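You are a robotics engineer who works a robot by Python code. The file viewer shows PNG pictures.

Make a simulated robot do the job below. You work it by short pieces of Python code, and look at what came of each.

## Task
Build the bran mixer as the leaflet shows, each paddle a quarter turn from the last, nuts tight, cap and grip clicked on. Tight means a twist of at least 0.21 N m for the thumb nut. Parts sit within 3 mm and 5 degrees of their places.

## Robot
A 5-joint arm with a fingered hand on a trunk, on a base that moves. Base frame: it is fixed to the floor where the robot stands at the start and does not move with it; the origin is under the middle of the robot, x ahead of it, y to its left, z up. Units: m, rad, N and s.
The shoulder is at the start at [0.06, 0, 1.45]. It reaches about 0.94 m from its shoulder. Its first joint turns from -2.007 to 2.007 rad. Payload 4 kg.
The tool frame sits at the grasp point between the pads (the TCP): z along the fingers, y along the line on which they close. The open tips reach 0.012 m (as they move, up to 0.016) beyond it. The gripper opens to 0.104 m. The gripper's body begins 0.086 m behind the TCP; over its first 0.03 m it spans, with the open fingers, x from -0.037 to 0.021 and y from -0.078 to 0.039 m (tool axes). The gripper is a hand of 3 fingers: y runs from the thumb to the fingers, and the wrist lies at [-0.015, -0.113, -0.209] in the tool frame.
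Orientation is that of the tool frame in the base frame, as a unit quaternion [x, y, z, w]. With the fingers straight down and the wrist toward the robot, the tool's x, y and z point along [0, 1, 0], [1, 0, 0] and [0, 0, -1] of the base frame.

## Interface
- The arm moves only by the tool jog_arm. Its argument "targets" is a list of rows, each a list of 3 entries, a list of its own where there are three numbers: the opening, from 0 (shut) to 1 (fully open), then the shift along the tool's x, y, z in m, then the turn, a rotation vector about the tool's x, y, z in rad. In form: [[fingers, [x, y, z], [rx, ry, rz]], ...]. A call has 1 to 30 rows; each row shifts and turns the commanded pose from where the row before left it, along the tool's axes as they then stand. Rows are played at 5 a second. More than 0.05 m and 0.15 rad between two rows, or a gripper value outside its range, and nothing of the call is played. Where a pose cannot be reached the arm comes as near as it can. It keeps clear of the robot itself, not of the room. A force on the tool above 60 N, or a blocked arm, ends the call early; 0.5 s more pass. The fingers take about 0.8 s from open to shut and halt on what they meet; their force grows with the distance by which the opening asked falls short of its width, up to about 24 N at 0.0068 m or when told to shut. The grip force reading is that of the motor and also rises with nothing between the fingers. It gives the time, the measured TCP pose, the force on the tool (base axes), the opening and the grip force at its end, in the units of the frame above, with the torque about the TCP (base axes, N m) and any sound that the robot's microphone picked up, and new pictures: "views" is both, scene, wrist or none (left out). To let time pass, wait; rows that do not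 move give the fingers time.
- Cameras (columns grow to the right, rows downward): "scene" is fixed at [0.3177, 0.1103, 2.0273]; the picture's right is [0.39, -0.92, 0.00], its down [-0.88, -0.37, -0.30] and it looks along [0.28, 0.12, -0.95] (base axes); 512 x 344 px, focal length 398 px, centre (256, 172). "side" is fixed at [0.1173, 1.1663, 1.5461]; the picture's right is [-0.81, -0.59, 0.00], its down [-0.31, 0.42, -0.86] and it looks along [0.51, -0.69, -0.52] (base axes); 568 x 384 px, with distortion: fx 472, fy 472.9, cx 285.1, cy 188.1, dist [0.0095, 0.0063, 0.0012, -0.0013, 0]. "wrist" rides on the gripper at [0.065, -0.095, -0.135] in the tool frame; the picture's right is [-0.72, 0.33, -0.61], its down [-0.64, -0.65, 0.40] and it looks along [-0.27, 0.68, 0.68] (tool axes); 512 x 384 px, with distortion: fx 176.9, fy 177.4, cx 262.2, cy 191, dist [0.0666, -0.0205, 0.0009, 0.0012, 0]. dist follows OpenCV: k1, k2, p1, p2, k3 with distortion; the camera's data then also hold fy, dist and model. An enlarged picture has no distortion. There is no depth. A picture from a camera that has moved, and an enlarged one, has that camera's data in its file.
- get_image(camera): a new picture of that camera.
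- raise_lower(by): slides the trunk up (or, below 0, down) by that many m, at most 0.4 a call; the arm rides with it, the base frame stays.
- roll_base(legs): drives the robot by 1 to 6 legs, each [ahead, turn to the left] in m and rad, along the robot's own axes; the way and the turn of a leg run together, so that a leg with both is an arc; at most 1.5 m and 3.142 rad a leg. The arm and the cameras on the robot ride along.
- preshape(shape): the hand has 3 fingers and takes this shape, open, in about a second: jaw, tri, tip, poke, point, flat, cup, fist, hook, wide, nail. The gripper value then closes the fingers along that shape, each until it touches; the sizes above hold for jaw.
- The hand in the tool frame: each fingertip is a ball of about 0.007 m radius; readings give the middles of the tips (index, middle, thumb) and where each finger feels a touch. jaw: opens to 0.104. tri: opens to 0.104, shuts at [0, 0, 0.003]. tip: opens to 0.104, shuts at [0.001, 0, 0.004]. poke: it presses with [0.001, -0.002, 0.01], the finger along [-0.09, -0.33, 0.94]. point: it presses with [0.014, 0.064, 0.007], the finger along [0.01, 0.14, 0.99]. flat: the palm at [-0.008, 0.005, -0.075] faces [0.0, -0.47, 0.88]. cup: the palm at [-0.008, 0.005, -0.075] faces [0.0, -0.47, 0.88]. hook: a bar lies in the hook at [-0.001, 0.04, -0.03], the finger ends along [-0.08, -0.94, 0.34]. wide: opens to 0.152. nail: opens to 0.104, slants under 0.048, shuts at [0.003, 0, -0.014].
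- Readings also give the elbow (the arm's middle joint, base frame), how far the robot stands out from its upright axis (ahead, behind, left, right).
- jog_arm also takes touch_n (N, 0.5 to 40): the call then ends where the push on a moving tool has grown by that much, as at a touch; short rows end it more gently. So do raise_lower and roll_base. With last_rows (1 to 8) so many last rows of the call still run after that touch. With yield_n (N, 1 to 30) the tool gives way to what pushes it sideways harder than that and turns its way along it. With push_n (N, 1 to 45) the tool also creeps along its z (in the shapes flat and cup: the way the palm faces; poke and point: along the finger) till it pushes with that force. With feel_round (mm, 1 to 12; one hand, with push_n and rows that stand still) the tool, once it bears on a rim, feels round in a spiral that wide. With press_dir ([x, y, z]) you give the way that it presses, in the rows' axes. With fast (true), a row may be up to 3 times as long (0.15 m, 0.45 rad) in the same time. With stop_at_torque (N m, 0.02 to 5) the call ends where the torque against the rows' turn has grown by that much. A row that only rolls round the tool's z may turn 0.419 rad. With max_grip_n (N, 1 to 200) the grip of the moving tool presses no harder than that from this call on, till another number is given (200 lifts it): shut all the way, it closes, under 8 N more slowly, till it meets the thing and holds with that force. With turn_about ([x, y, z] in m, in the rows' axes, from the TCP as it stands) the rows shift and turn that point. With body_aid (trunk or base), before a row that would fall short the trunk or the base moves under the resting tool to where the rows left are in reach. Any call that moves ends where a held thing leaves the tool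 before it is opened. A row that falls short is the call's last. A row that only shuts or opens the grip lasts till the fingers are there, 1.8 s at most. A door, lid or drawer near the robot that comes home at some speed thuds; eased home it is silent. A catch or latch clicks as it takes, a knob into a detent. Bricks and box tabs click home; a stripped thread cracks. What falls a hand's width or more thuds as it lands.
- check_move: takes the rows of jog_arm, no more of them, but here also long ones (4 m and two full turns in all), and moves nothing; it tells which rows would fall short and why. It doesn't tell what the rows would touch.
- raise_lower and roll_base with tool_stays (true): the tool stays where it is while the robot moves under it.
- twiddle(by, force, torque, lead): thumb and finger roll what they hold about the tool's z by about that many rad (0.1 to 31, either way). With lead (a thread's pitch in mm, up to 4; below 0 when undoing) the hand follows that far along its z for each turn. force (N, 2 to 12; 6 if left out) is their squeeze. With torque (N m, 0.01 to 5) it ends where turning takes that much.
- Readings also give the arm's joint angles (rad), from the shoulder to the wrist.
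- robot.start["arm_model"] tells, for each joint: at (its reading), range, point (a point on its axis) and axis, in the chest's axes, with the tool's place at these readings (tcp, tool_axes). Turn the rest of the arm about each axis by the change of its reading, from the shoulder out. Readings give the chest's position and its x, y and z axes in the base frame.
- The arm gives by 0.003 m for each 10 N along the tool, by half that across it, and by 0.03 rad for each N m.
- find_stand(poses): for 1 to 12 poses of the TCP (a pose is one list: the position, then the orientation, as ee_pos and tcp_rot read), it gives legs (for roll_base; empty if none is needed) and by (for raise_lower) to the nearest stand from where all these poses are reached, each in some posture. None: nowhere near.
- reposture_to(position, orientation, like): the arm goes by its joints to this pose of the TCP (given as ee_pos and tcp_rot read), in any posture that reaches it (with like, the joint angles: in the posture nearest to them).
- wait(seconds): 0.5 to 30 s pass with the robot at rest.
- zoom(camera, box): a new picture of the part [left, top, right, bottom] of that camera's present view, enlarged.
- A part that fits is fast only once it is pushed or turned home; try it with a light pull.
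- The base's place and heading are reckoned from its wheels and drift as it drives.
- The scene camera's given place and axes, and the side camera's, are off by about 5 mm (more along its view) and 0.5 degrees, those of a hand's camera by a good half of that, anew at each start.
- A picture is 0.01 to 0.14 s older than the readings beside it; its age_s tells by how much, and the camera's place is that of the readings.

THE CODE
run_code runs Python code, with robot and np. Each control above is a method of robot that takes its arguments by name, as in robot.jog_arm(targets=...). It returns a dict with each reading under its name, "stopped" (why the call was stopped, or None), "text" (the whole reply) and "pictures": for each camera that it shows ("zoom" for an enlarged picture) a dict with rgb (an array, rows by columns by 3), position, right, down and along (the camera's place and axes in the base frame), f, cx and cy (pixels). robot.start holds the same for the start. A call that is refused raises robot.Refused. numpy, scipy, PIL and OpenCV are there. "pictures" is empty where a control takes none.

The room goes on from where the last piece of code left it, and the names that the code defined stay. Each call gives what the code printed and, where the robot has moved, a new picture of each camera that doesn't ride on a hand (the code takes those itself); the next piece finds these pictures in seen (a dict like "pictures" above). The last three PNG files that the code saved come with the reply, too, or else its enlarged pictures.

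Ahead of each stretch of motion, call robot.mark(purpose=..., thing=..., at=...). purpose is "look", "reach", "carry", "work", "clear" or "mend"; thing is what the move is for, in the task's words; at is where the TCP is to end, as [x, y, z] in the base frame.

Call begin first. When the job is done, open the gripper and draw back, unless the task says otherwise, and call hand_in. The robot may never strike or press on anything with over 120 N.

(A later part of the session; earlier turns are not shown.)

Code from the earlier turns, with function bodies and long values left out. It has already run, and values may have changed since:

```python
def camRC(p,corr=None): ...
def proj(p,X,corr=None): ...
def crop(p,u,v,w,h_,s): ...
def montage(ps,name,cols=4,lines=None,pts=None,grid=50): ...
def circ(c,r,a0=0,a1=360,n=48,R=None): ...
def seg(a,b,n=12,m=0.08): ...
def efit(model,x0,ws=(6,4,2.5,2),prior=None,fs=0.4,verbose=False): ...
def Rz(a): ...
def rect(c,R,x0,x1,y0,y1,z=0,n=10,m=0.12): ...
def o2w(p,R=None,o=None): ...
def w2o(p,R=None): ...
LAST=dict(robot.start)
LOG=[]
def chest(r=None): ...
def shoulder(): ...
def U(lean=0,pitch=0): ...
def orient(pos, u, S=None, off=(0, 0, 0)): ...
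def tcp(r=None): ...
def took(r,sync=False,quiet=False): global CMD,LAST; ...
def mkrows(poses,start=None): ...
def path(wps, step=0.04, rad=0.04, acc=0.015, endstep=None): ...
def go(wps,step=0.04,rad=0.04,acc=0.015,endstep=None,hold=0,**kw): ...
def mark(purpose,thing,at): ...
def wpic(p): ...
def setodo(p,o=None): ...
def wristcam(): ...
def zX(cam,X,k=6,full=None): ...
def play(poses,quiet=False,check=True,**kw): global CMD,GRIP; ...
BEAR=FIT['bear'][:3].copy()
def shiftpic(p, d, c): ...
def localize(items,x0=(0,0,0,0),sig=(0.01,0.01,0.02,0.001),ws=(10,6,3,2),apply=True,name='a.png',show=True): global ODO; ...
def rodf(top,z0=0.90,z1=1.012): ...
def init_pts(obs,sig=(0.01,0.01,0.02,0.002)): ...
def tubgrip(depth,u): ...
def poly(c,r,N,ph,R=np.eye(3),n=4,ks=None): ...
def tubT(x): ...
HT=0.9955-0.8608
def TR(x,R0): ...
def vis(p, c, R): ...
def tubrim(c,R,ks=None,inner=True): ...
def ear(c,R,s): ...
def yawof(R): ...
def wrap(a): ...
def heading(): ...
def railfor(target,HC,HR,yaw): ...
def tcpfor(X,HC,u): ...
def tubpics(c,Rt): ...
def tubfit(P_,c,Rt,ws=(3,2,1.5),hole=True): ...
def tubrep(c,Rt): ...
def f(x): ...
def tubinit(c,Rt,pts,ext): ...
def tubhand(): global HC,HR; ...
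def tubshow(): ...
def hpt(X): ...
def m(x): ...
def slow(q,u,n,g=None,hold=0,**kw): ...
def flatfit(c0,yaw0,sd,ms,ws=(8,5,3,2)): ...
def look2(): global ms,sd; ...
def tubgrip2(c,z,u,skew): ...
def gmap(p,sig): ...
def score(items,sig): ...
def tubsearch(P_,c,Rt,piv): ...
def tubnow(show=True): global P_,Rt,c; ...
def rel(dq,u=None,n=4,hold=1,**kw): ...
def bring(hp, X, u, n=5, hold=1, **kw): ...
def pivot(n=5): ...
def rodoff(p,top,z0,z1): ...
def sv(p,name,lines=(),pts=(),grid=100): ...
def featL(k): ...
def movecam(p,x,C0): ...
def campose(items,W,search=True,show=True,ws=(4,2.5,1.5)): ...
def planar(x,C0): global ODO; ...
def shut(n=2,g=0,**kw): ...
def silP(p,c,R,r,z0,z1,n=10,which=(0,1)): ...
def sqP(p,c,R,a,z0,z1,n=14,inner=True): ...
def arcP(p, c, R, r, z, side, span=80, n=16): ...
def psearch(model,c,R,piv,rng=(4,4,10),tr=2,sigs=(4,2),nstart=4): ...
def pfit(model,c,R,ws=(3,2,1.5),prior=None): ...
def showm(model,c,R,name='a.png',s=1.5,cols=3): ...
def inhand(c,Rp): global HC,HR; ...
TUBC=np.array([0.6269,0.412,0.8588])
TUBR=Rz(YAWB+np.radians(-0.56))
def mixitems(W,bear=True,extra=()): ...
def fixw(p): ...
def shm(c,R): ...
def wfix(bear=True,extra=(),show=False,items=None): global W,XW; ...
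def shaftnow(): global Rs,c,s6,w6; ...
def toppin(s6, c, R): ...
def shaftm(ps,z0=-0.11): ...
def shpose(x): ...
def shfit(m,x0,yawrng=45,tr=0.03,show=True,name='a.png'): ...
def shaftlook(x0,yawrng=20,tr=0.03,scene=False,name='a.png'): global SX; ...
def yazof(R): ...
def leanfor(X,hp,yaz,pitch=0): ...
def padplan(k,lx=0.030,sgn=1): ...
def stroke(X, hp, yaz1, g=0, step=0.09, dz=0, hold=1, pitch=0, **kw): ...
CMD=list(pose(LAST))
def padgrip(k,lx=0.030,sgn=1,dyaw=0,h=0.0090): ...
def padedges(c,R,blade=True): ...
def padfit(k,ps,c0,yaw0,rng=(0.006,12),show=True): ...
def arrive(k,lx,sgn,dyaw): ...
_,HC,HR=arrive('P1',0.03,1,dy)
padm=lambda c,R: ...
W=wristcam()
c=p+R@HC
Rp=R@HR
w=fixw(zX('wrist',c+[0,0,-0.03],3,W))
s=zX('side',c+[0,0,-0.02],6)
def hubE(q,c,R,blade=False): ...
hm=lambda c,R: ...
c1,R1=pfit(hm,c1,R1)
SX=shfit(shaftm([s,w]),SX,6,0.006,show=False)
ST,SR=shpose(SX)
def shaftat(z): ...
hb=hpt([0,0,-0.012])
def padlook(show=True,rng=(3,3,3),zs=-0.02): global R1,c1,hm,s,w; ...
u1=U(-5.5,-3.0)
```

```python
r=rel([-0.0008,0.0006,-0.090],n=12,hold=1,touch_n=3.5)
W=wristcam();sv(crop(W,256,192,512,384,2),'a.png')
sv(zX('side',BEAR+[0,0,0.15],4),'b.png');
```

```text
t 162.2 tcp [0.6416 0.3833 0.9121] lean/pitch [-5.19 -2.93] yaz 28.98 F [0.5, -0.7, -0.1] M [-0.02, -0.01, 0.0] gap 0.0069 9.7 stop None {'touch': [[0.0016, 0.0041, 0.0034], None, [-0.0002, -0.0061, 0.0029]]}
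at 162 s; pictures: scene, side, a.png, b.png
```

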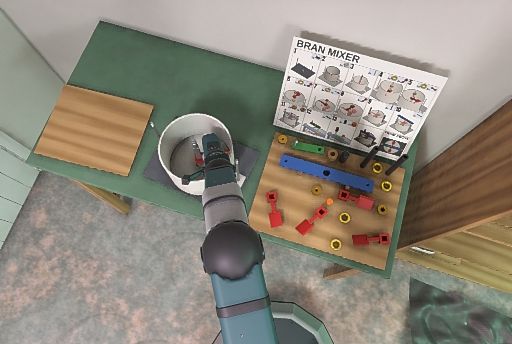

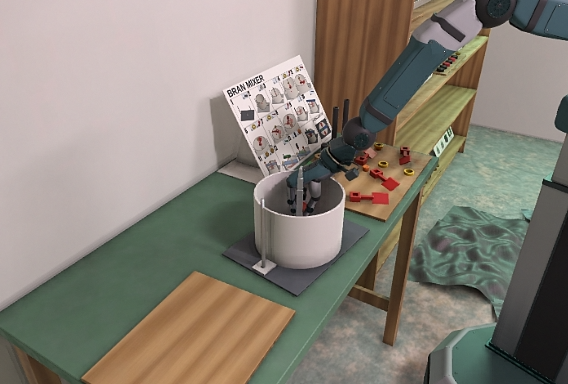

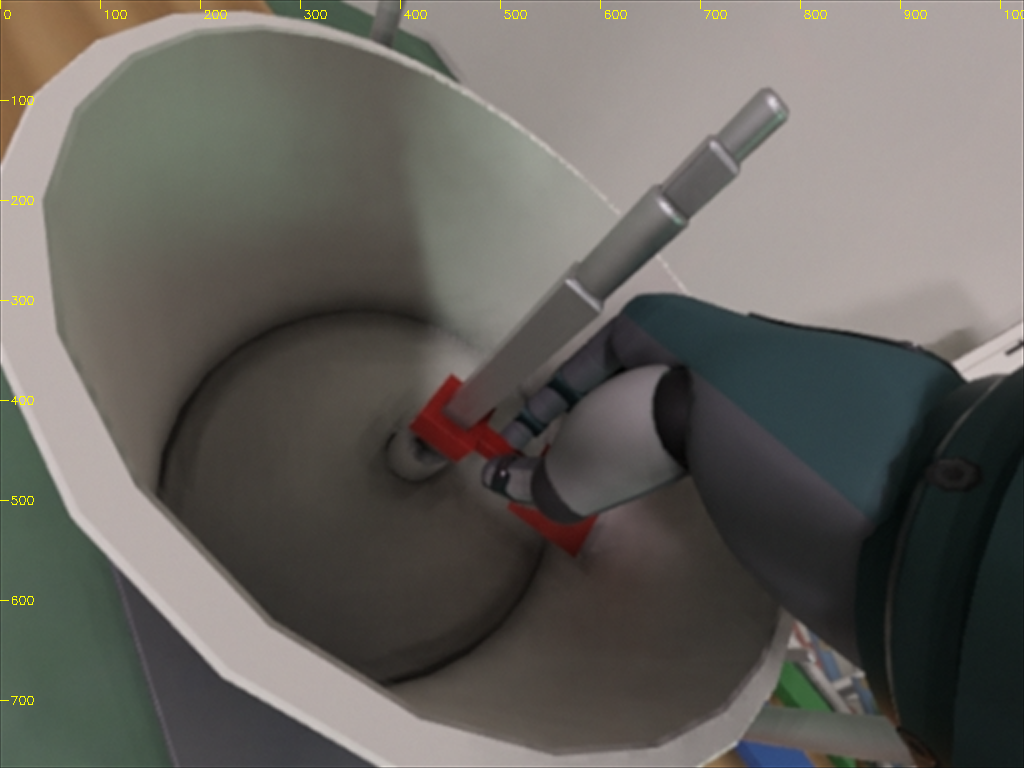

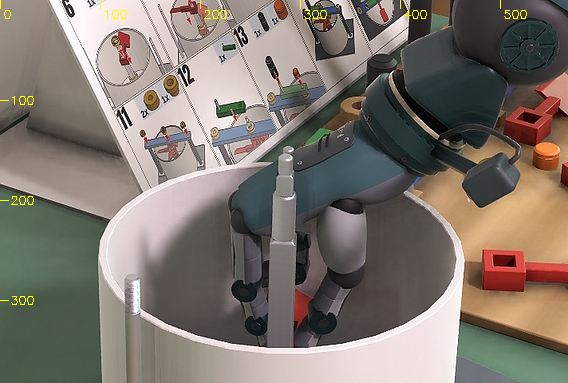

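```python
r=rel([0,0,-0.0185],n=4,hold=0,touch_n=3)
W=wristcam();a=crop(W,256,210,256,192,3)
mark('clear','paddle 1',tcp()[0]+[0,0,0.16])
r=shut(2,g=0.24)
W=wristcam();b=crop(W,256,210,256,192,3)
montage([a,b],'a.png',cols=2,grid=0)
print(LAST['fingertips'])
```

```text
t 163.6 tcp [0.6415 0.3825 0.8937] lean/pitch [-5.33 -2.72] yaz 28.99 F [-0.5, 0.3, -0.2] M [0.01, 0.01, 0.01] gap 0.0069 9.7 stop None {'touch': [[0.0009, 0.0049, 0.0043], None, [-0.0005, -0.0059, 0.0036]]}
t 165.2 tcp [0.6414 0.3826 0.8937] lean/pitch [-5.33 -2.72] yaz 28.99 F [0.0, -0.6, 0.7] M [-0.01, 0.02, -0.02] gap 0.0293 0.2 stop None {}
[[-0.0002, 0.02, 0.0038], [-0.0082, -0.0039, -0.0498], [0.0007, -0.021, 0.0029]]
at 165 s; pictures: scene, side, a.png
```

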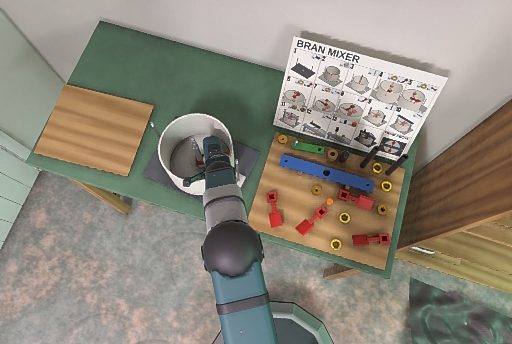

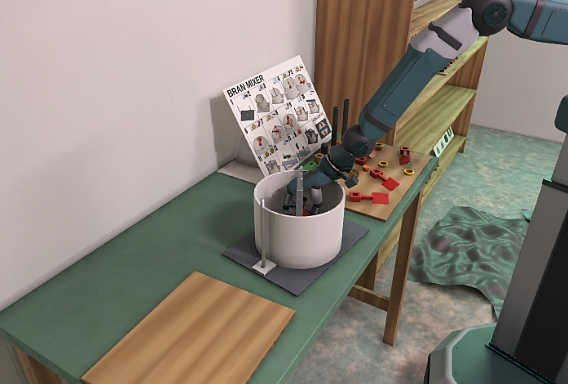

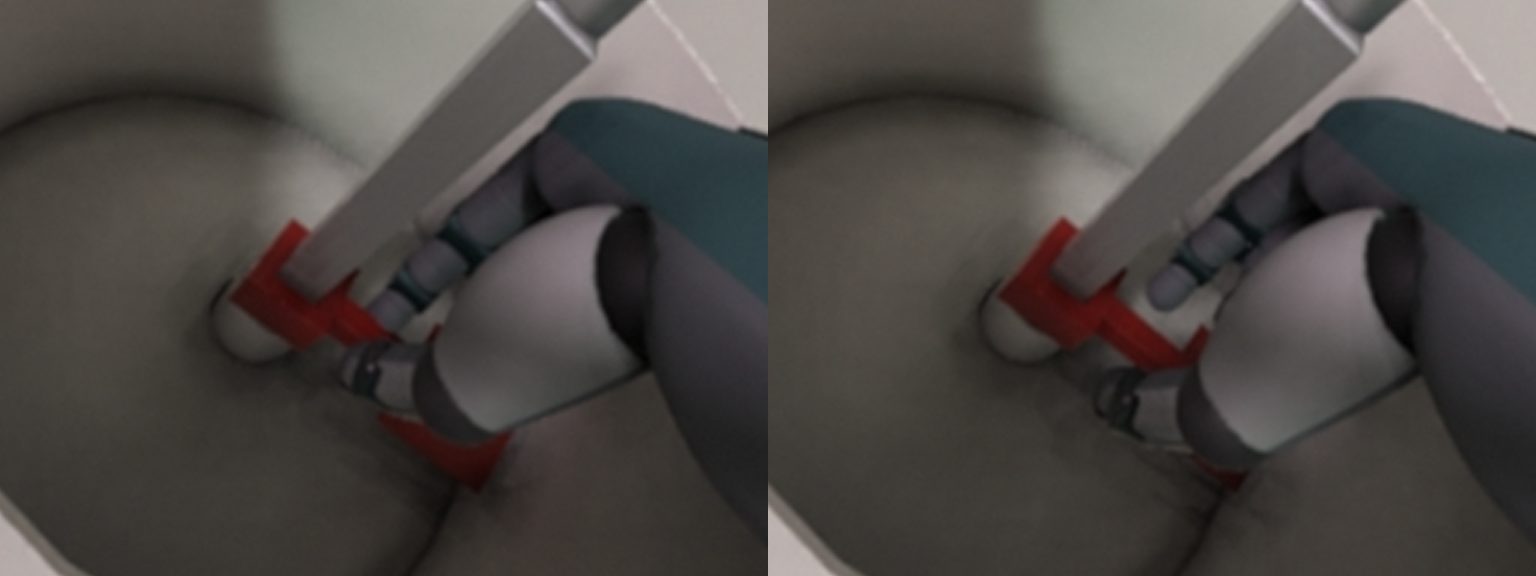

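```python
W=wristcam()
t=TUBC+[0,0,HT]
def items_deep(W):
    it=[]
    for a in range(0,32,4):
        ks=[k%32 for k in range(a-2,a+2)];X=t+TUBR@[0.1*np.cos(np.radians(a*11.25)),0.1*np.sin(np.radians(a*11.25)),0]
        R_,C_=camRC(W);Y=(X-C_)@R_
        if Y[2]<0.02:continue
        u,v=proj(W,X)
        if 15<u<300 and 15<v<370: it.append((zX('wrist',X,3,W),poly(t,0.1026,32,0,TUBR,4,ks)+poly(t,0.0986,32,0,TUBR,4,ks)))
    return it
x=wfix(items=items_deep)
ps=[zX('side',BEAR+[0,0,0.135],6),fixw(zX('wrist',BEAR+[0,0,0.135],2.5,W))]
SX=shfit(shaftm(ps),SX,10,0.035);ST,SR=shpose(SX)
w=fixw(zX('wrist',BEAR+[0,0,0.01],5,W))
def stackpose(z,yaw): return shaftat(z),SR@Rz(yaw-SX[2])
y1=SX[2]-np.pi/2
xx=efit(lambda x:[(w,Q) for Q in hubE(w,*stackpose(x[0],x[1]))[:4]+hubE(w,*stackpose(x[0],x[1]))[8:]],[0.897,y1],ws=(5,3,2),verbose=True)
print(xx[0],np.degrees(xx[1]))
sv(crop(w,256,192,512,384,2),'b.png',lines=hubE(w,*stackpose(*xx))+[circ(BEAR,0.015)]);
```

```text
med res px 0.0 inl 1.0
camera shift mm [0. 0. 0.] rot deg [0. 0. 0.]
med res px 0.26 inl 0.72
shaft top [0.6262 0.4116 1.0527] off mm [-0.1544  0.3369] tilt deg [-0.05  0.1 ] yaw 28.22
med res px 0.74 inl 0.5
0.8953651599223197 -63.5605138069801
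at 165 s; pictures: a.png, b.png
```

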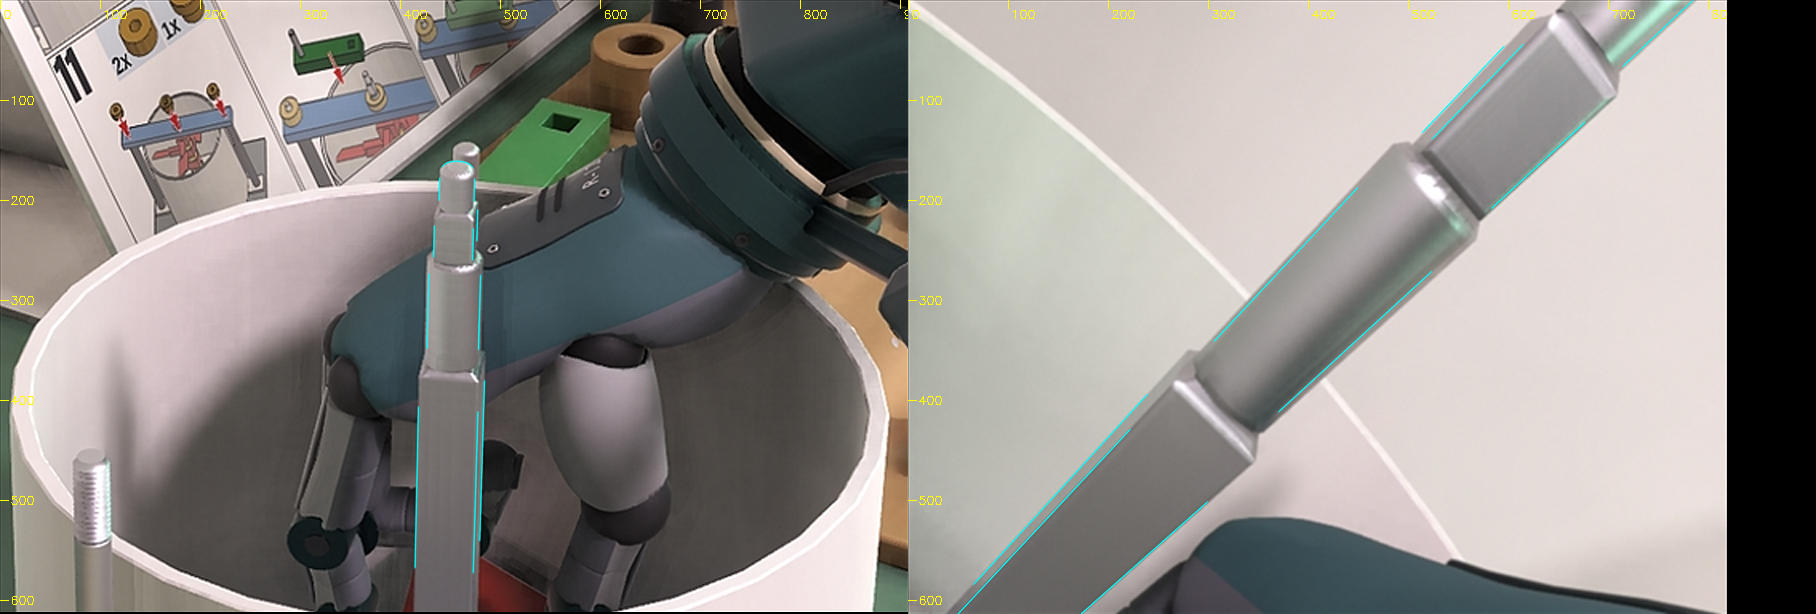

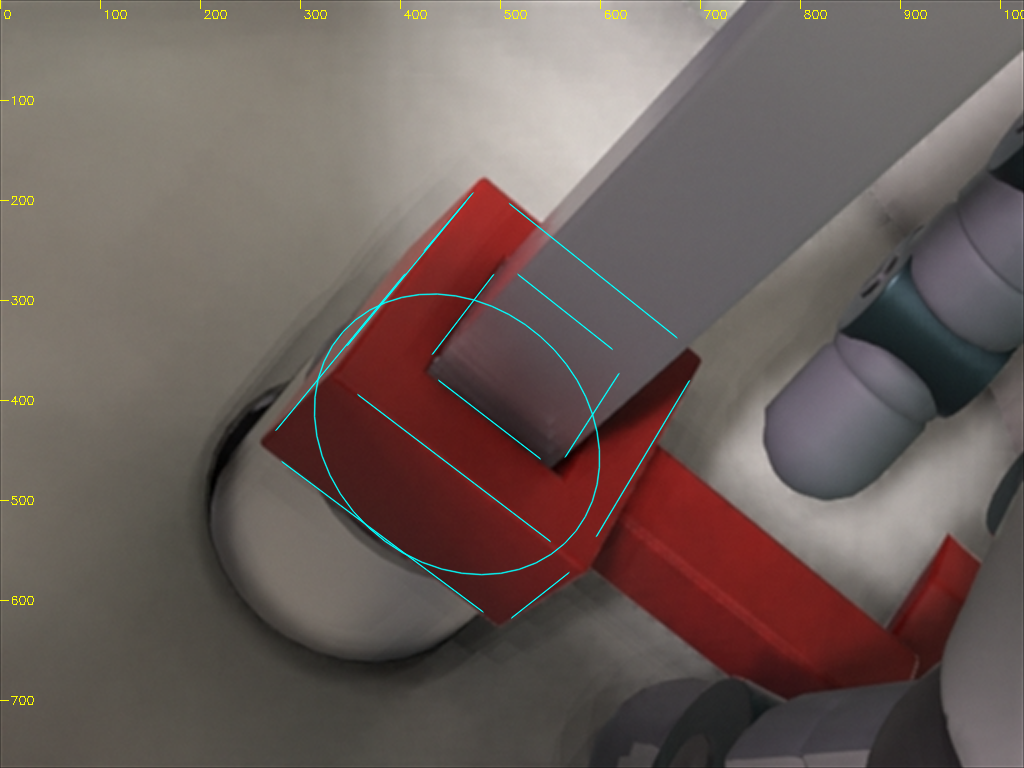

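```python
HPP=np.array([0.0006,-0.002,0.0036])
X=np.array([ST[0],ST[1],1.047])
for pt in(0,8,12):
    print(pt,[(l,round(float(np.degrees(yazof(orient(X,U(l,pt),None,HPP)))),1)) for l in(-50,-45,-40,-30,-20,0,20,30,40,45,50)])
for e in LOG:
    if 120<e['t']<140: print(e['t'],e['ee_pos'],e['ft_force'],e['moment'],e['finger_gap'],e['finger_force'],e.get('fingertips'),e.get('touch'))
```

```text
0 [(-50, -9.2), (-45, -6.9), (-40, -4.1), (-30, 3.0), (-20, 12.6), (0, 38.5), (20, 64.8), (30, 74.7), (40, 82.2), (45, 85.1), (50, 87.6)]
8 [(-50, -13.1), (-45, -11.3), (-40, -8.9), (-30, -2.2), (-20, 7.7), (0, 38.5), (20, 69.8), (30, 80.1), (40, 87.2), (45, 89.8), (50, 91.8)]
12 [(-50, -15.5), (-45, -13.9), (-40, -11.8), (-30, -5.6), (-20, 4.4), (0, 38.5), (20, 73.2), (30, 83.6), (40, 90.3), (45, 92.6), (50, 94.4)]
120.2 [0.6258, 0.412, 1.0164] [-0.3, 0.8, -0.4] [-0.05, -0.01, -0.02] 0.0074 13.7 [[0.0042, 0.0089, 0.0041], [-0.0111, 0.0055, 0.0021], [-0.0011, -0.0129, 0.0027]] [[0.003, 0.0047, 0.0043], [-0.0067, 0.0046, 0.0017], [0.0003, -0.0082, 0.003]]
121.9 [0.6248, 0.4116, 1.0167] [0.4, 0.5, -2.0] [0.02, 0.0, -0.02] 0.0073 13.8 [[0.0042, 0.0089, 0.0041], [-0.0114, 0.006, 0.002], [-0.0011, -0.0129, 0.0027]] [[0.0035, 0.0047, 0.0038], [-0.0078, 0.0046, 0.002], [-0.0001, -0.0081, 0.0037]]
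123.4 [0.6261, 0.4132, 1.0151] [-0.2, -0.8, -2.6] [0.0, 0.0, 0.03] 0.0069 13.9 [[0.0046, 0.0086, 0.0037], [-0.0105, 0.0073, 0.0028], [-0.0026, -0.013, 0.0024]] [[0.0039, 0.0053, 0.0037], [-0.0062, 0.0056, 0.0029], [-0.0013, -0.0074, 0.0034]]
125.6 [0.6243, 0.4135, 0.9908] [0.4, 0.3, -2.2] [0.03, -0.01, 0.01] 0.0063 13.4 [[0.0079, 0.0093, 0.004], [-0.0119, 0.0055, 0.0026], [0.0005, -0.0136, 0.0018]] [[0.0061, 0.0052, 0.0044], [-0.005, 0.0031, 0.0034], [0.0013, -0.0082, 0.0028]]
126.5 [0.6243, 0.4136, 0.9907] [0.1, -0.2, -0.3] [0.0, 0.02, 0.02] 0.0977 0.1 [[0.0012, 0.0582, 0.0025], [-0.0084, -0.0034, -0.0437], [0.0009, -0.0552, 0.0031]] None
128.4 [0.6255, 0.4114, 1.0521] [0.9, -0.6, -0.3] [-0.01, -0.01, 0.01] 0.03 8.0 [[-0.0003, 0.0211, 0.0045], [-0.0093, -0.0045, -0.0466], [0.0001, -0.0222, 0.0023]] None
129.1 [0.625, 0.4097, 1.0552] [-0.4, -0.4, 0.7] [-0.01, -0.01, 0.03] 0.0187 6.3 [[-0.0006, 0.0131, 0.004], [-0.0093, -0.0045, -0.0466], [0.0, -0.0159, 0.0024]] None
133.6 [0.625, 0.4098, 1.0552] [0.3, -0.3, 0.2] [-0.03, 0.0, 0.03] 0.0001 4.2 [[0.001, 0.0044, 0.0053], [-0.0095, -0.0043, -0.055], [0.0003, -0.0138, 0.0031]] [[0.0018, -0.0002, 0.0048], None, [0.0006, -0.0069, 0.0037]]
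136.3 [0.6279, 0.4096, 1.0535] [0.2, -0.1, 0.5] [-0.03, 0.0, 0.01] 0.0012 4.9 [[0.001, 0.0056, 0.0038], [-0.0095, -0.0034, -0.057], [-0.0007, -0.0128, 0.0032]] [[0.0021, 0.0005, 0.0045], None, [0.0008, -0.0075, 0.0036]]
138.4 [0.6271, 0.4094, 1.0529] [0.6, -3.1, 0.0] [-0.03, 0.02, 0.04] 0.0004 5.3 [[0.0018, 0.0007, 0.0029], [-0.0094, -0.0035, -0.0561], [-0.0004, -0.0078, 0.0021]] [[0.0039, -0.0022, 0.0049], None, [0.0033, -0.0049, 0.0039]]
139.4 [0.6272, 0.411, 1.0543] [-0.2, 0.6, 0.2] [-0.01, 0.01, -0.01] 0.0211 0.2 [[-0.0001, 0.0175, 0.0041], [-0.0085, -0.0043, -0.0465], [-0.0005, -0.0188, 0.0035]] None
at 165 s; pictures: none, as the robot has not moved
```

```python
p0=o2w(*CMD)[0];u0=U(-5.5,-3)
Xs=np.array([ST[0],ST[1],1.0362]);us=U(46,12);qs=tcpfor(Xs,HPP,us)
mark('clear','paddle 1',[p0[0],p0[1],1.05])
ps1=path([([p0[0],p0[1],1.035],u0,0.24),(tcpfor(Xs+[0,0,0.027],HPP,U(5,3)),U(5,3),0.28),(qs+[0,0,0.012],us,0.28),(qs,us,0.28)],step=0.04,rad=0.02,acc=0.012,endstep=0.006)
for g,q,R in ps1:
    uu=R.T@[0,0,-1];print(round(g,2),q,np.degrees([np.arctan2(uu[0],uu[2]),np.arcsin(uu[1])]).round(1),R.T@(ST-q))
k=next(i for i,(g,q,R) in enumerate(ps1) if q[2]>1.04)
print(robot.check_move(targets=mkrows(ps1)[0])['text'])
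```

```text
0.24 [0.6416 0.3834 0.905 ] [-5.5 -3. ] [ 0.046   0.0077 -0.1437]
0.24 [0.6416 0.3834 0.9279] [-5.5 -3. ] [ 0.0439  0.0065 -0.121 ]
0.24 [0.6416 0.3834 0.9621] [-5.5 -3. ] [ 0.0406  0.0048 -0.0869]
0.24 [0.6416 0.3834 1.0002] [-5.5 -3. ] [ 0.0369  0.0028 -0.049 ]
0.25 [0.6396 0.3876 1.0358] [-4.  -2.2] [ 0.0286  0.0014 -0.0149]
0.26 [0.6352 0.3972 1.0498] [-0.6 -0.2] [ 0.017   0.0013 -0.0027]
0.27 [0.6311 0.4061 1.0594] [2.6 1.6] [0.0076 0.0002 0.0064]
0.28 [0.6289 0.4104 1.0632] [5.9 2.9] [ 0.0038 -0.0005  0.0102]
0.28 [0.6281 0.4117 1.0633] [9.2 4. ] [ 0.0031 -0.0005  0.0103]
0.28 [0.6274 0.4124 1.0627] [12.6  4.9] [ 0.0028 -0.0005  0.0097]
0.28 [0.6269 0.4129 1.0618] [16.1  5.8] [ 0.0026 -0.0006  0.0089]
0.28 [0.6265 0.4132 1.0607] [19.6  6.7] [ 0.0024 -0.0007  0.0078]
0.28 [0.6261 0.4134 1.0594] [23.3  7.6] [ 0.0022 -0.0008  0.0066]
0.28 [0.6257 0.4135 1.0579] [27.3  8.4] [ 0.0017 -0.001   0.0053]
0.28 [0.6253 0.4136 1.0564] [31.5  9.3] [ 0.0011 -0.0013  0.004 ]
0.28 [0.625  0.4137 1.0547] [35.5 10.2] [ 0.0002 -0.0017  0.0027]
0.28 [0.6246 0.4138 1.0529] [39.1 10.8] [-0.0009 -0.0022  0.0015]
0.28 [0.6243 0.4139 1.0509] [42.1 11.4] [-0.0023 -0.0027  0.0003]
0.28 [0.6241 0.414  1.0486] [44.5 11.8] [-0.0039 -0.0033 -0.0011]
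0.28 [0.6239 0.414  1.0444] [46. 12.] [-0.007  -0.0042 -0.0037]
0.28 [0.6239 0.414  1.0387] [46. 12.] [-0.011  -0.0054 -0.0076]
every row is in reach
fingertips at the last pose, as now bent (base frame): [[0.624, 0.435, 1.034], [0.592, 0.419, 1.081], [0.626, 0.395, 1.043]]
at 165 s; pictures: scene, side
```

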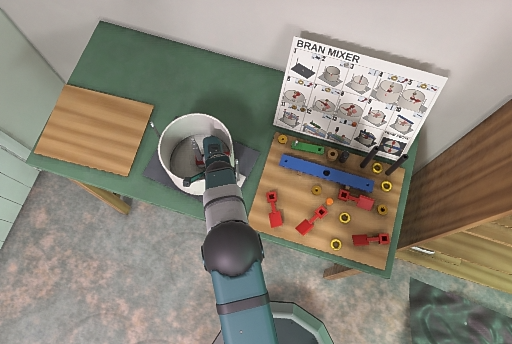

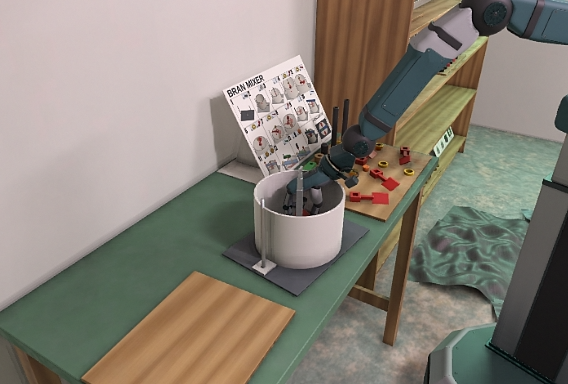

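```python
r=play(ps1[:4],quiet=True) if False else None
mark('reach','shaft',qs)
r=play(ps1+[ps1[-1]])
def tipsW():
    p,R=tcp();return [p+R@np.array(t) for t in LAST['fingertips']]
W=wristcam();T_=tipsW()
a=zX('wrist',Xs,4,W);b=zX('side',Xs,6)
montage([crop(a,256,192,512,384,1.6),crop(b,284,192,568,384,1.6)],'a.png',cols=2,pts=[T_[0],T_[2],ST,Xs],grid=0)
print(T_,(T_[0]+T_[2])/2-Xs)
```

```text
t 169.9 tcp [0.6237 0.4158 1.0392] lean/pitch [45.98 12.31] yaz 93.15 F [-0.4, -0.7, -0.5] M [-0.03, -0.02, 0.0] gap 0.0282 0.1 stop None {}
[array([0.6248, 0.4367, 1.0316]), array([0.596 , 0.4191, 1.0787]), array([0.6269, 0.3943, 1.0414])] [-0.0004  0.0039  0.0003]
at 170 s; pictures: scene, side, a.png
```

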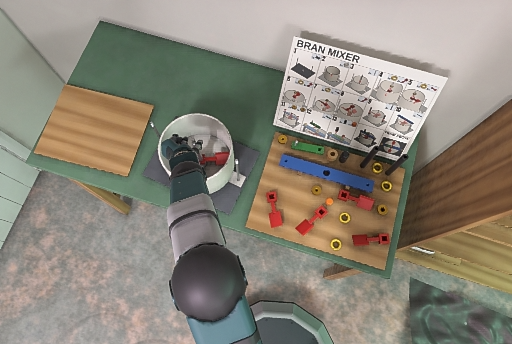

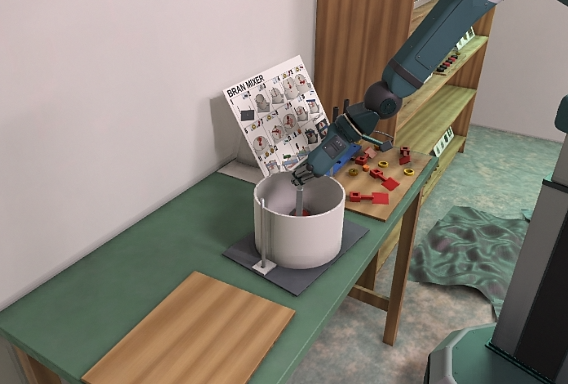

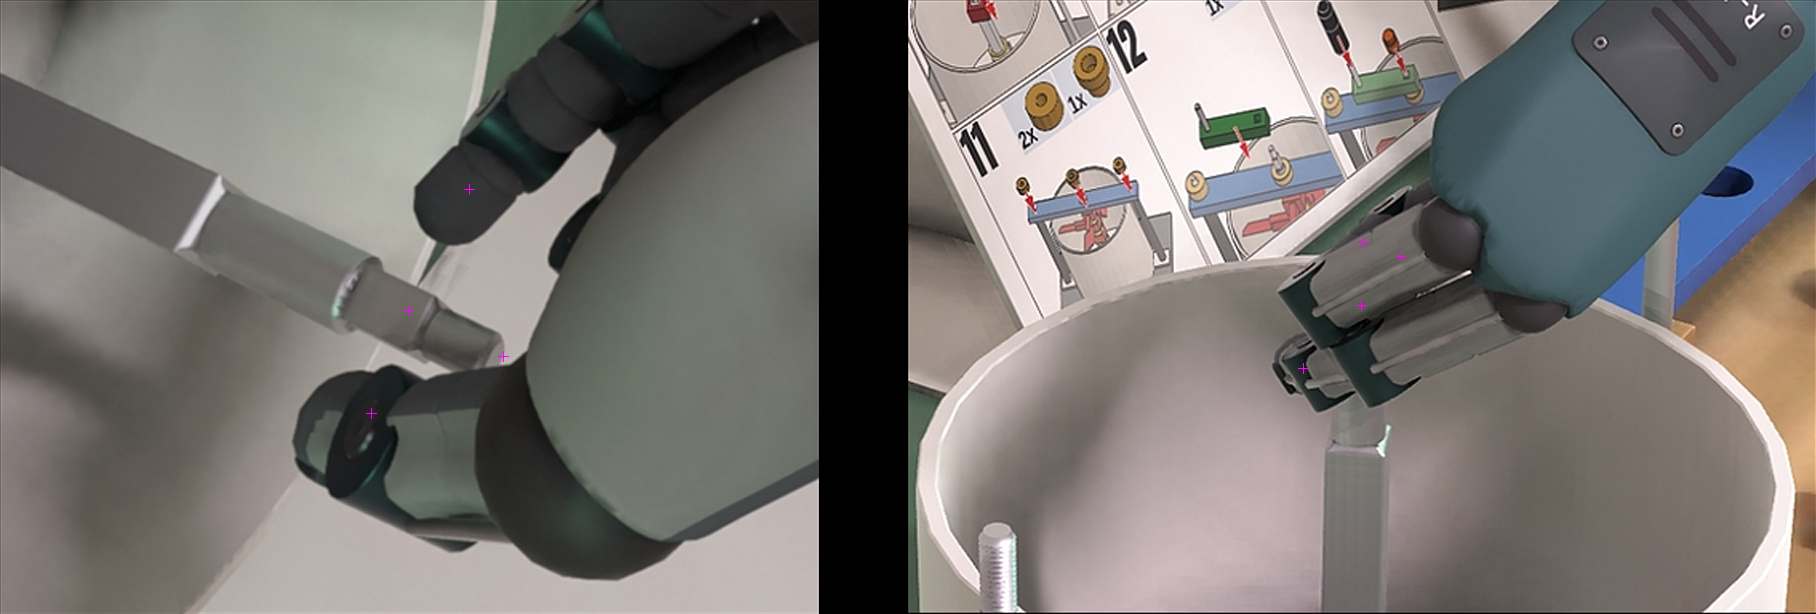

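```python
mark('work','shaft',tcpfor(Xs,HPP,U(-4,12)))
r=rel([0,-0.0015,0],n=1,hold=1,g=0)
r=shut(1,g=0)
print(LAST['fingertips'])
W=wristcam();T_=tipsW()
a=zX('wrist',Xs,4,W);b=zX('scene',BEAR+[0.02,-0.03,0.03],6)
montage([crop(a,256,192,512,384,1.6),crop(b,256,172,512,344,1.6)],'a.png',cols=2,pts=[T_[0],T_[2],ST,Xs],grid=0)
print(T_,(T_[0]+T_[2])/2-Xs)
```

```text
t 170.8 tcp [0.623  0.4126 1.0384] lean/pitch [45.98 12.31] yaz 93.15 F [-0.1, 0.0, 0.3] M [-0.02, 0.05, 0.04] gap 0.0121 0.1 stop None {}
t 171.5 tcp [0.6229 0.4129 1.0384] lean/pitch [45.98 12.31] yaz 93.15 F [0.7, -0.2, -0.4] M [0.04, -0.01, -0.02] gap 0.0105 10.5 stop None {'touch': [[0.0013, 0.0066, 0.0053], None, [0.001, -0.0039, 0.0015]]}
[[0.0008, 0.0118, 0.0033], [-0.0079, -0.0042, -0.0494], [0.0012, -0.0088, 0.0018]]
[array([0.6241, 0.4239, 1.0331]), array([0.5926, 0.4157, 1.0784]), array([0.6238, 0.4039, 1.0382])] [-0.0023  0.0023 -0.0006]
at 171 s; pictures: scene, side, a.png
```

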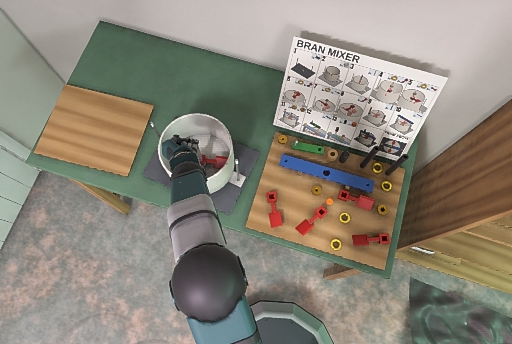

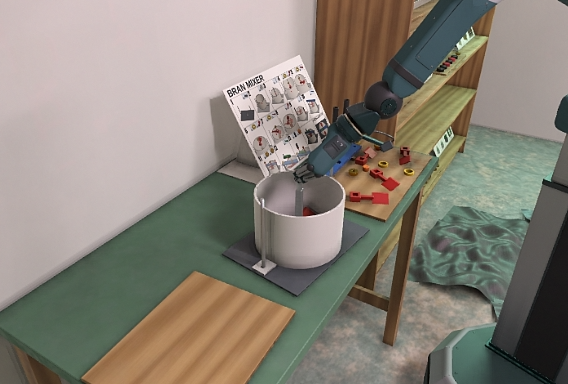

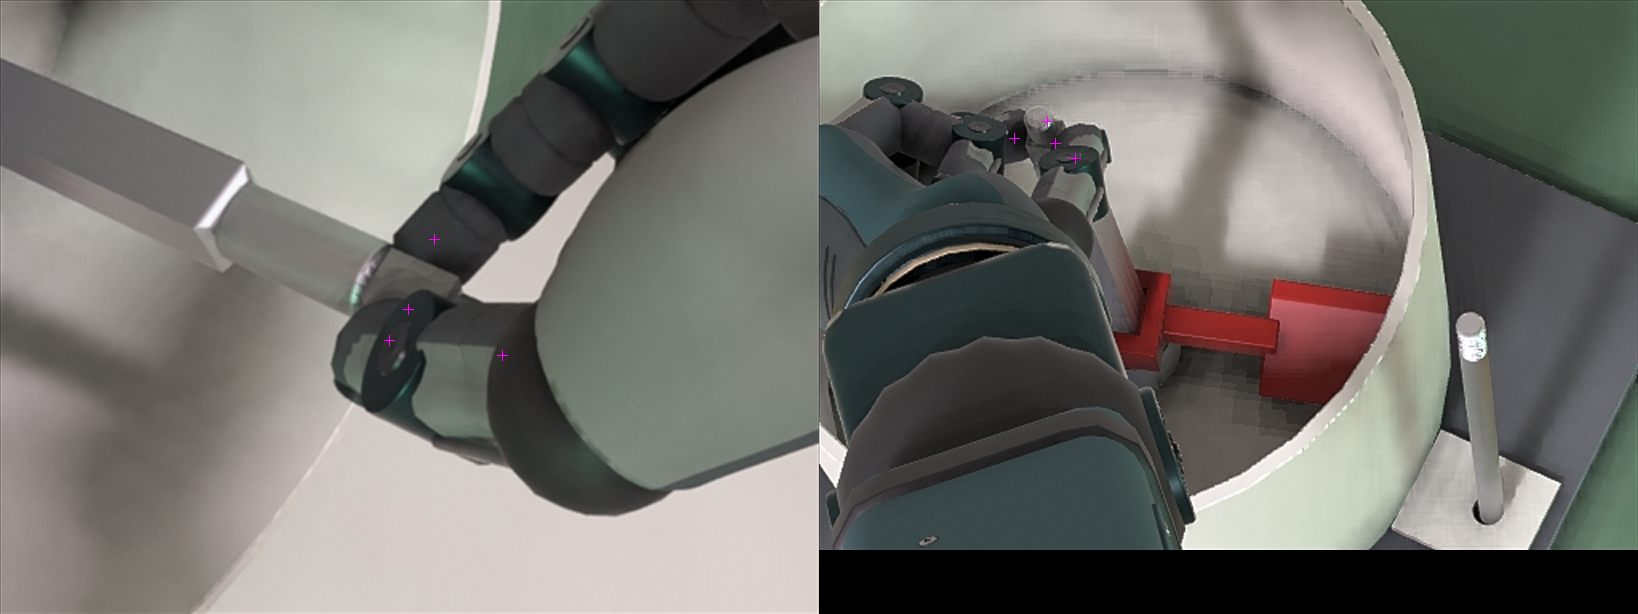

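```python
hp=np.array([0.001,0.0008,0.003])
r=stroke(Xs,hp,np.radians(30),g=0,step=0.11,pitch=12)
print(LAST['fingertips'])
def rotorlook(z=0.897,y0=None,rng=40,show=True,blade=True):
    global w
    W=wristcam();w=zX('wrist',np.array([BEAR[0],BEAR[1],z]),2.5,W)
    def E(x):return padedges(np.array([BEAR[0]+x[1],BEAR[1]+x[2],z]),Rz(x[0]),blade)[:4]+padedges(np.array([BEAR[0]+x[1],BEAR[1]+x[2],z]),Rz(x[0]),blade)[8:]
    G=sorted([(score([(w,np.concatenate(E([y0+a,0,0])),1)],2.5),a) for a in np.radians(np.arange(-rng,rng+.1,1.5))],reverse=True)
    x=efit(lambda x:[(w,Q) for Q in E(x)],[y0+G[0][1],0,0],ws=(4,3,2),verbose=True,prior=lambda x:x[1:]/0.004)
    if show:sv(crop(w,256,192,512,384,2),'a.png',lines=E(x),grid=0)
    print('paddle dir',np.degrees(x[0]).round(1),'off mm',x[1:]*1000);return x[0]
d1=rotorlook(0.897,np.radians(-142))
```

```text
t 176.0 tcp [0.6259 0.4117 1.0397] lean/pitch [-4.18 11.91] yaz 30.45 F [0.1, 0.0, 0.1] M [-0.01, -0.05, 0.06] gap 0.007 10.3 stop None {'touch': [[-0.0004, 0.0058, 0.0052], None, [0.0007, -0.004, 0.0016]]}
[[0.002, 0.0101, 0.0041], [-0.0079, -0.0034, -0.0589], [0.0005, -0.009, 0.0029]]
med res px 0.25 inl 0.94
paddle dir -140.6 off mm [-1.6611 -1.062 ]
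at 176 s; pictures: scene, side, a.png
```

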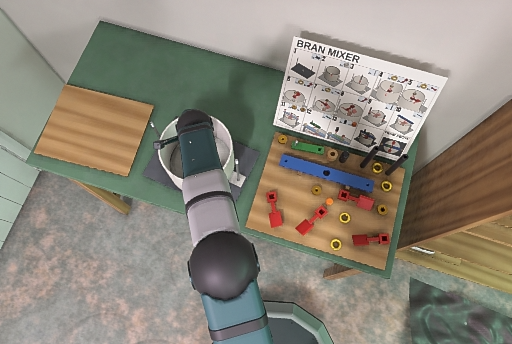

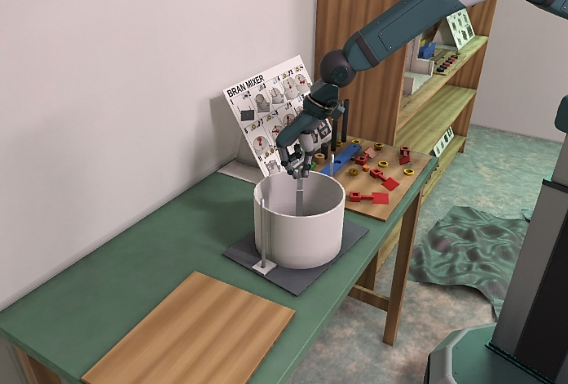

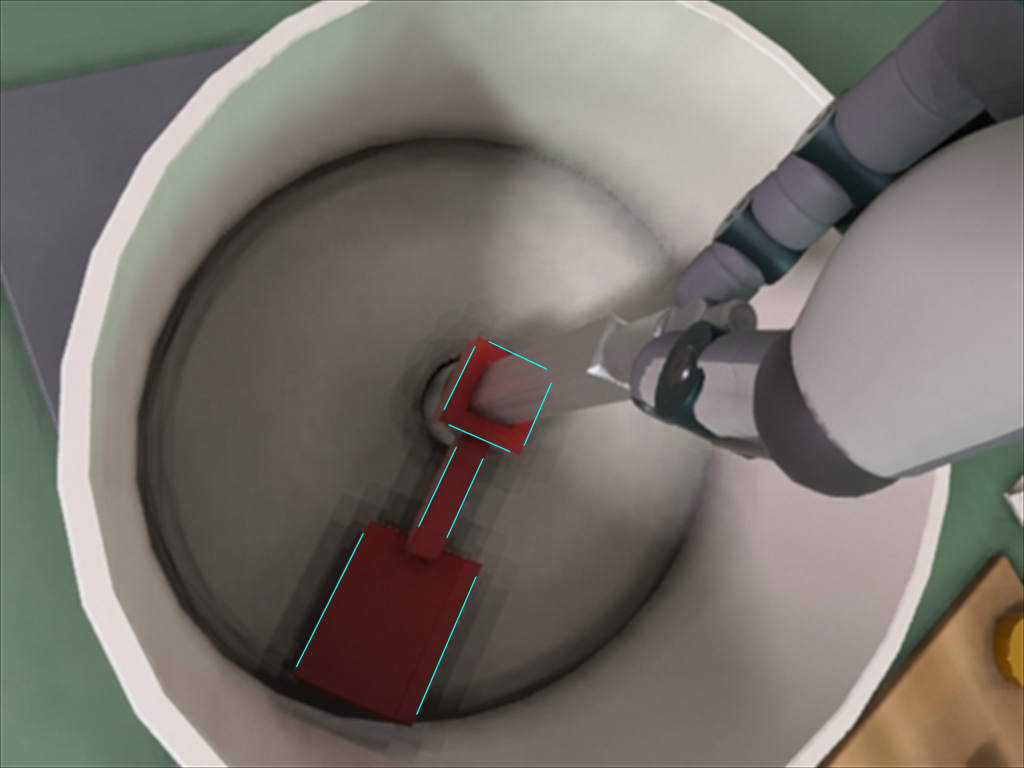

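```python
def sqm(ps,z0=-0.11):
    def m(c,R):
        out=[]
        for q in ps:
            L=silP(q,c,R,0.006,-0.030,-0.05,10)+sqP(q,c,R,0.007,-0.056,z0,20,True)
            out+=[(q,Q) for Q in L]
        return out
    return m
x=wfix(bear=False,extra=['nut1'])
ps=[zX('side',BEAR+[0,0,0.115],6),fixw(zX('wrist',BEAR+[0,0,0.09],6,W))]
SX2=shfit(sqm(ps),[0,0,np.radians(-145),1.052],15,0.02)
```

```text
med res px 0.47 inl 0.64
camera shift mm [ 3.3466  2.1788 -0.3175] rot deg [-0.4295  0.3043  0.0753]
med res px 0.3 inl 0.8
shaft top [0.625  0.4123 1.052 ] off mm [-1.3799  1.0358] tilt deg [-0.43  0.32] yaw -145.59
at 176 s; pictures: a.png
```

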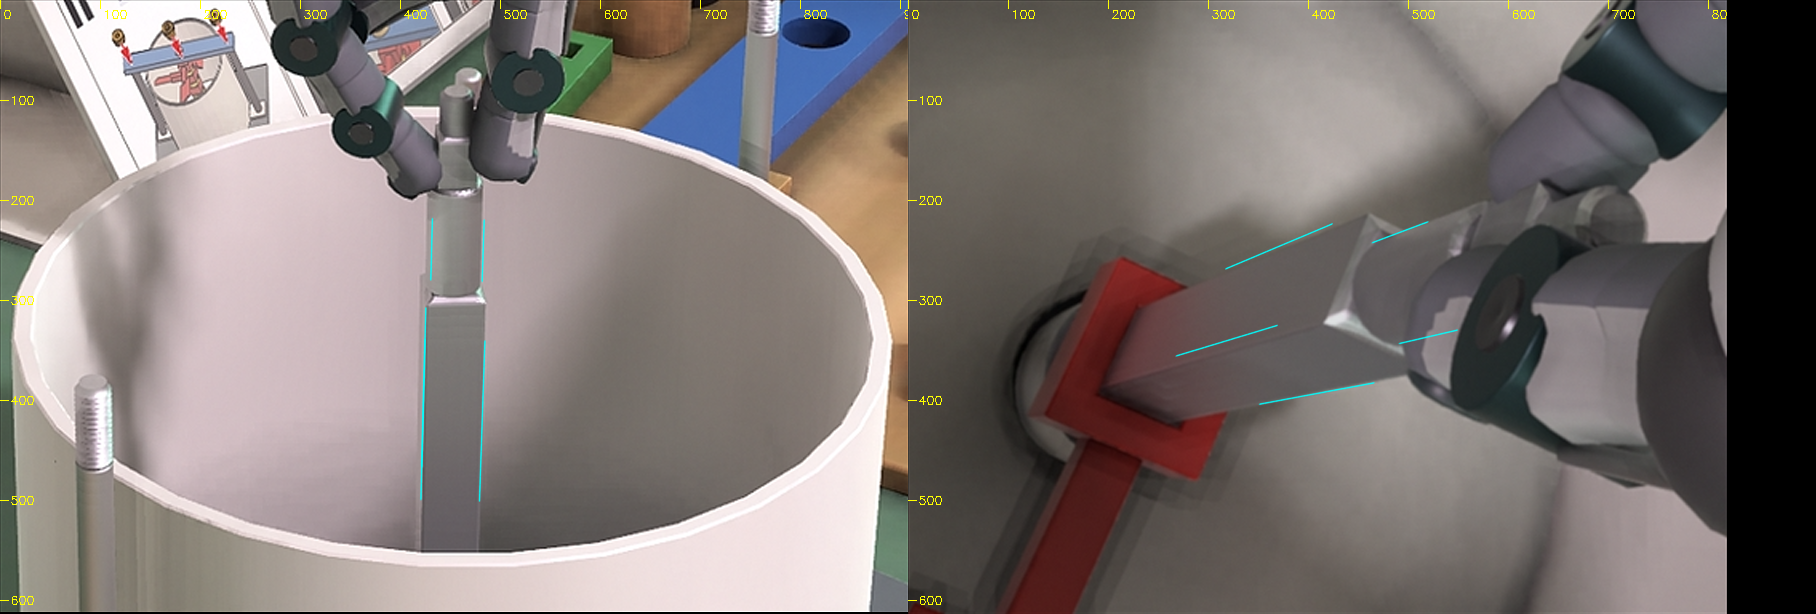

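```python
r=stroke(Xs,hp,np.radians(21.5),g=0,step=0.11,pitch=12,hold=0)
mark('clear','shaft',tcp()[0]+[0,0,0.04])
r=shut(1,g=0.3)
d1=rotorlook(0.897,np.radians(-149),15)
x=wfix(bear=False,extra=['nut1'])
ps=[zX('side',BEAR+[0,0,0.125],6),fixw(zX('wrist',BEAR+[0,0,0.10],5,W))]
SX=shfit(shaftm(ps),[0,0,d1,1.052],4,0.02,name='b.png');ST,SR=shpose(SX)
```

```text
t 177.2 tcp [0.6268 0.4111 1.0384] lean/pitch [-8.7  12.02] yaz 21.71 F [-0.5, -0.7, 1.2] M [0.0, -0.03, 0.01] gap 0.0072 10.0 stop None {'touch': [[-0.0002, 0.0064, 0.0049], None, [0.0022, -0.004, 0.0015]]}
t 178.6 tcp [0.6266 0.4114 1.0382] lean/pitch [-8.7  12.02] yaz 21.71 F [0.6, 0.0, 0.4] M [-0.03, 0.01, 0.01] gap 0.0327 0.1 stop None {}
med res px 0.23 inl 0.87
paddle dir -149.9 off mm [-1.5746 -0.5802]
med res px 0.49 inl 0.6
camera shift mm [3.4918 1.8431 0.1213] rot deg [-0.448   0.4547  0.0968]
med res px 0.44 inl 0.66
shaft top [0.6255 0.4126 1.053 ] off mm [-0.8984  1.4197] tilt deg [-0.28  0.44] yaw -148.76
at 179 s; pictures: scene, side, a.png, b.png
```

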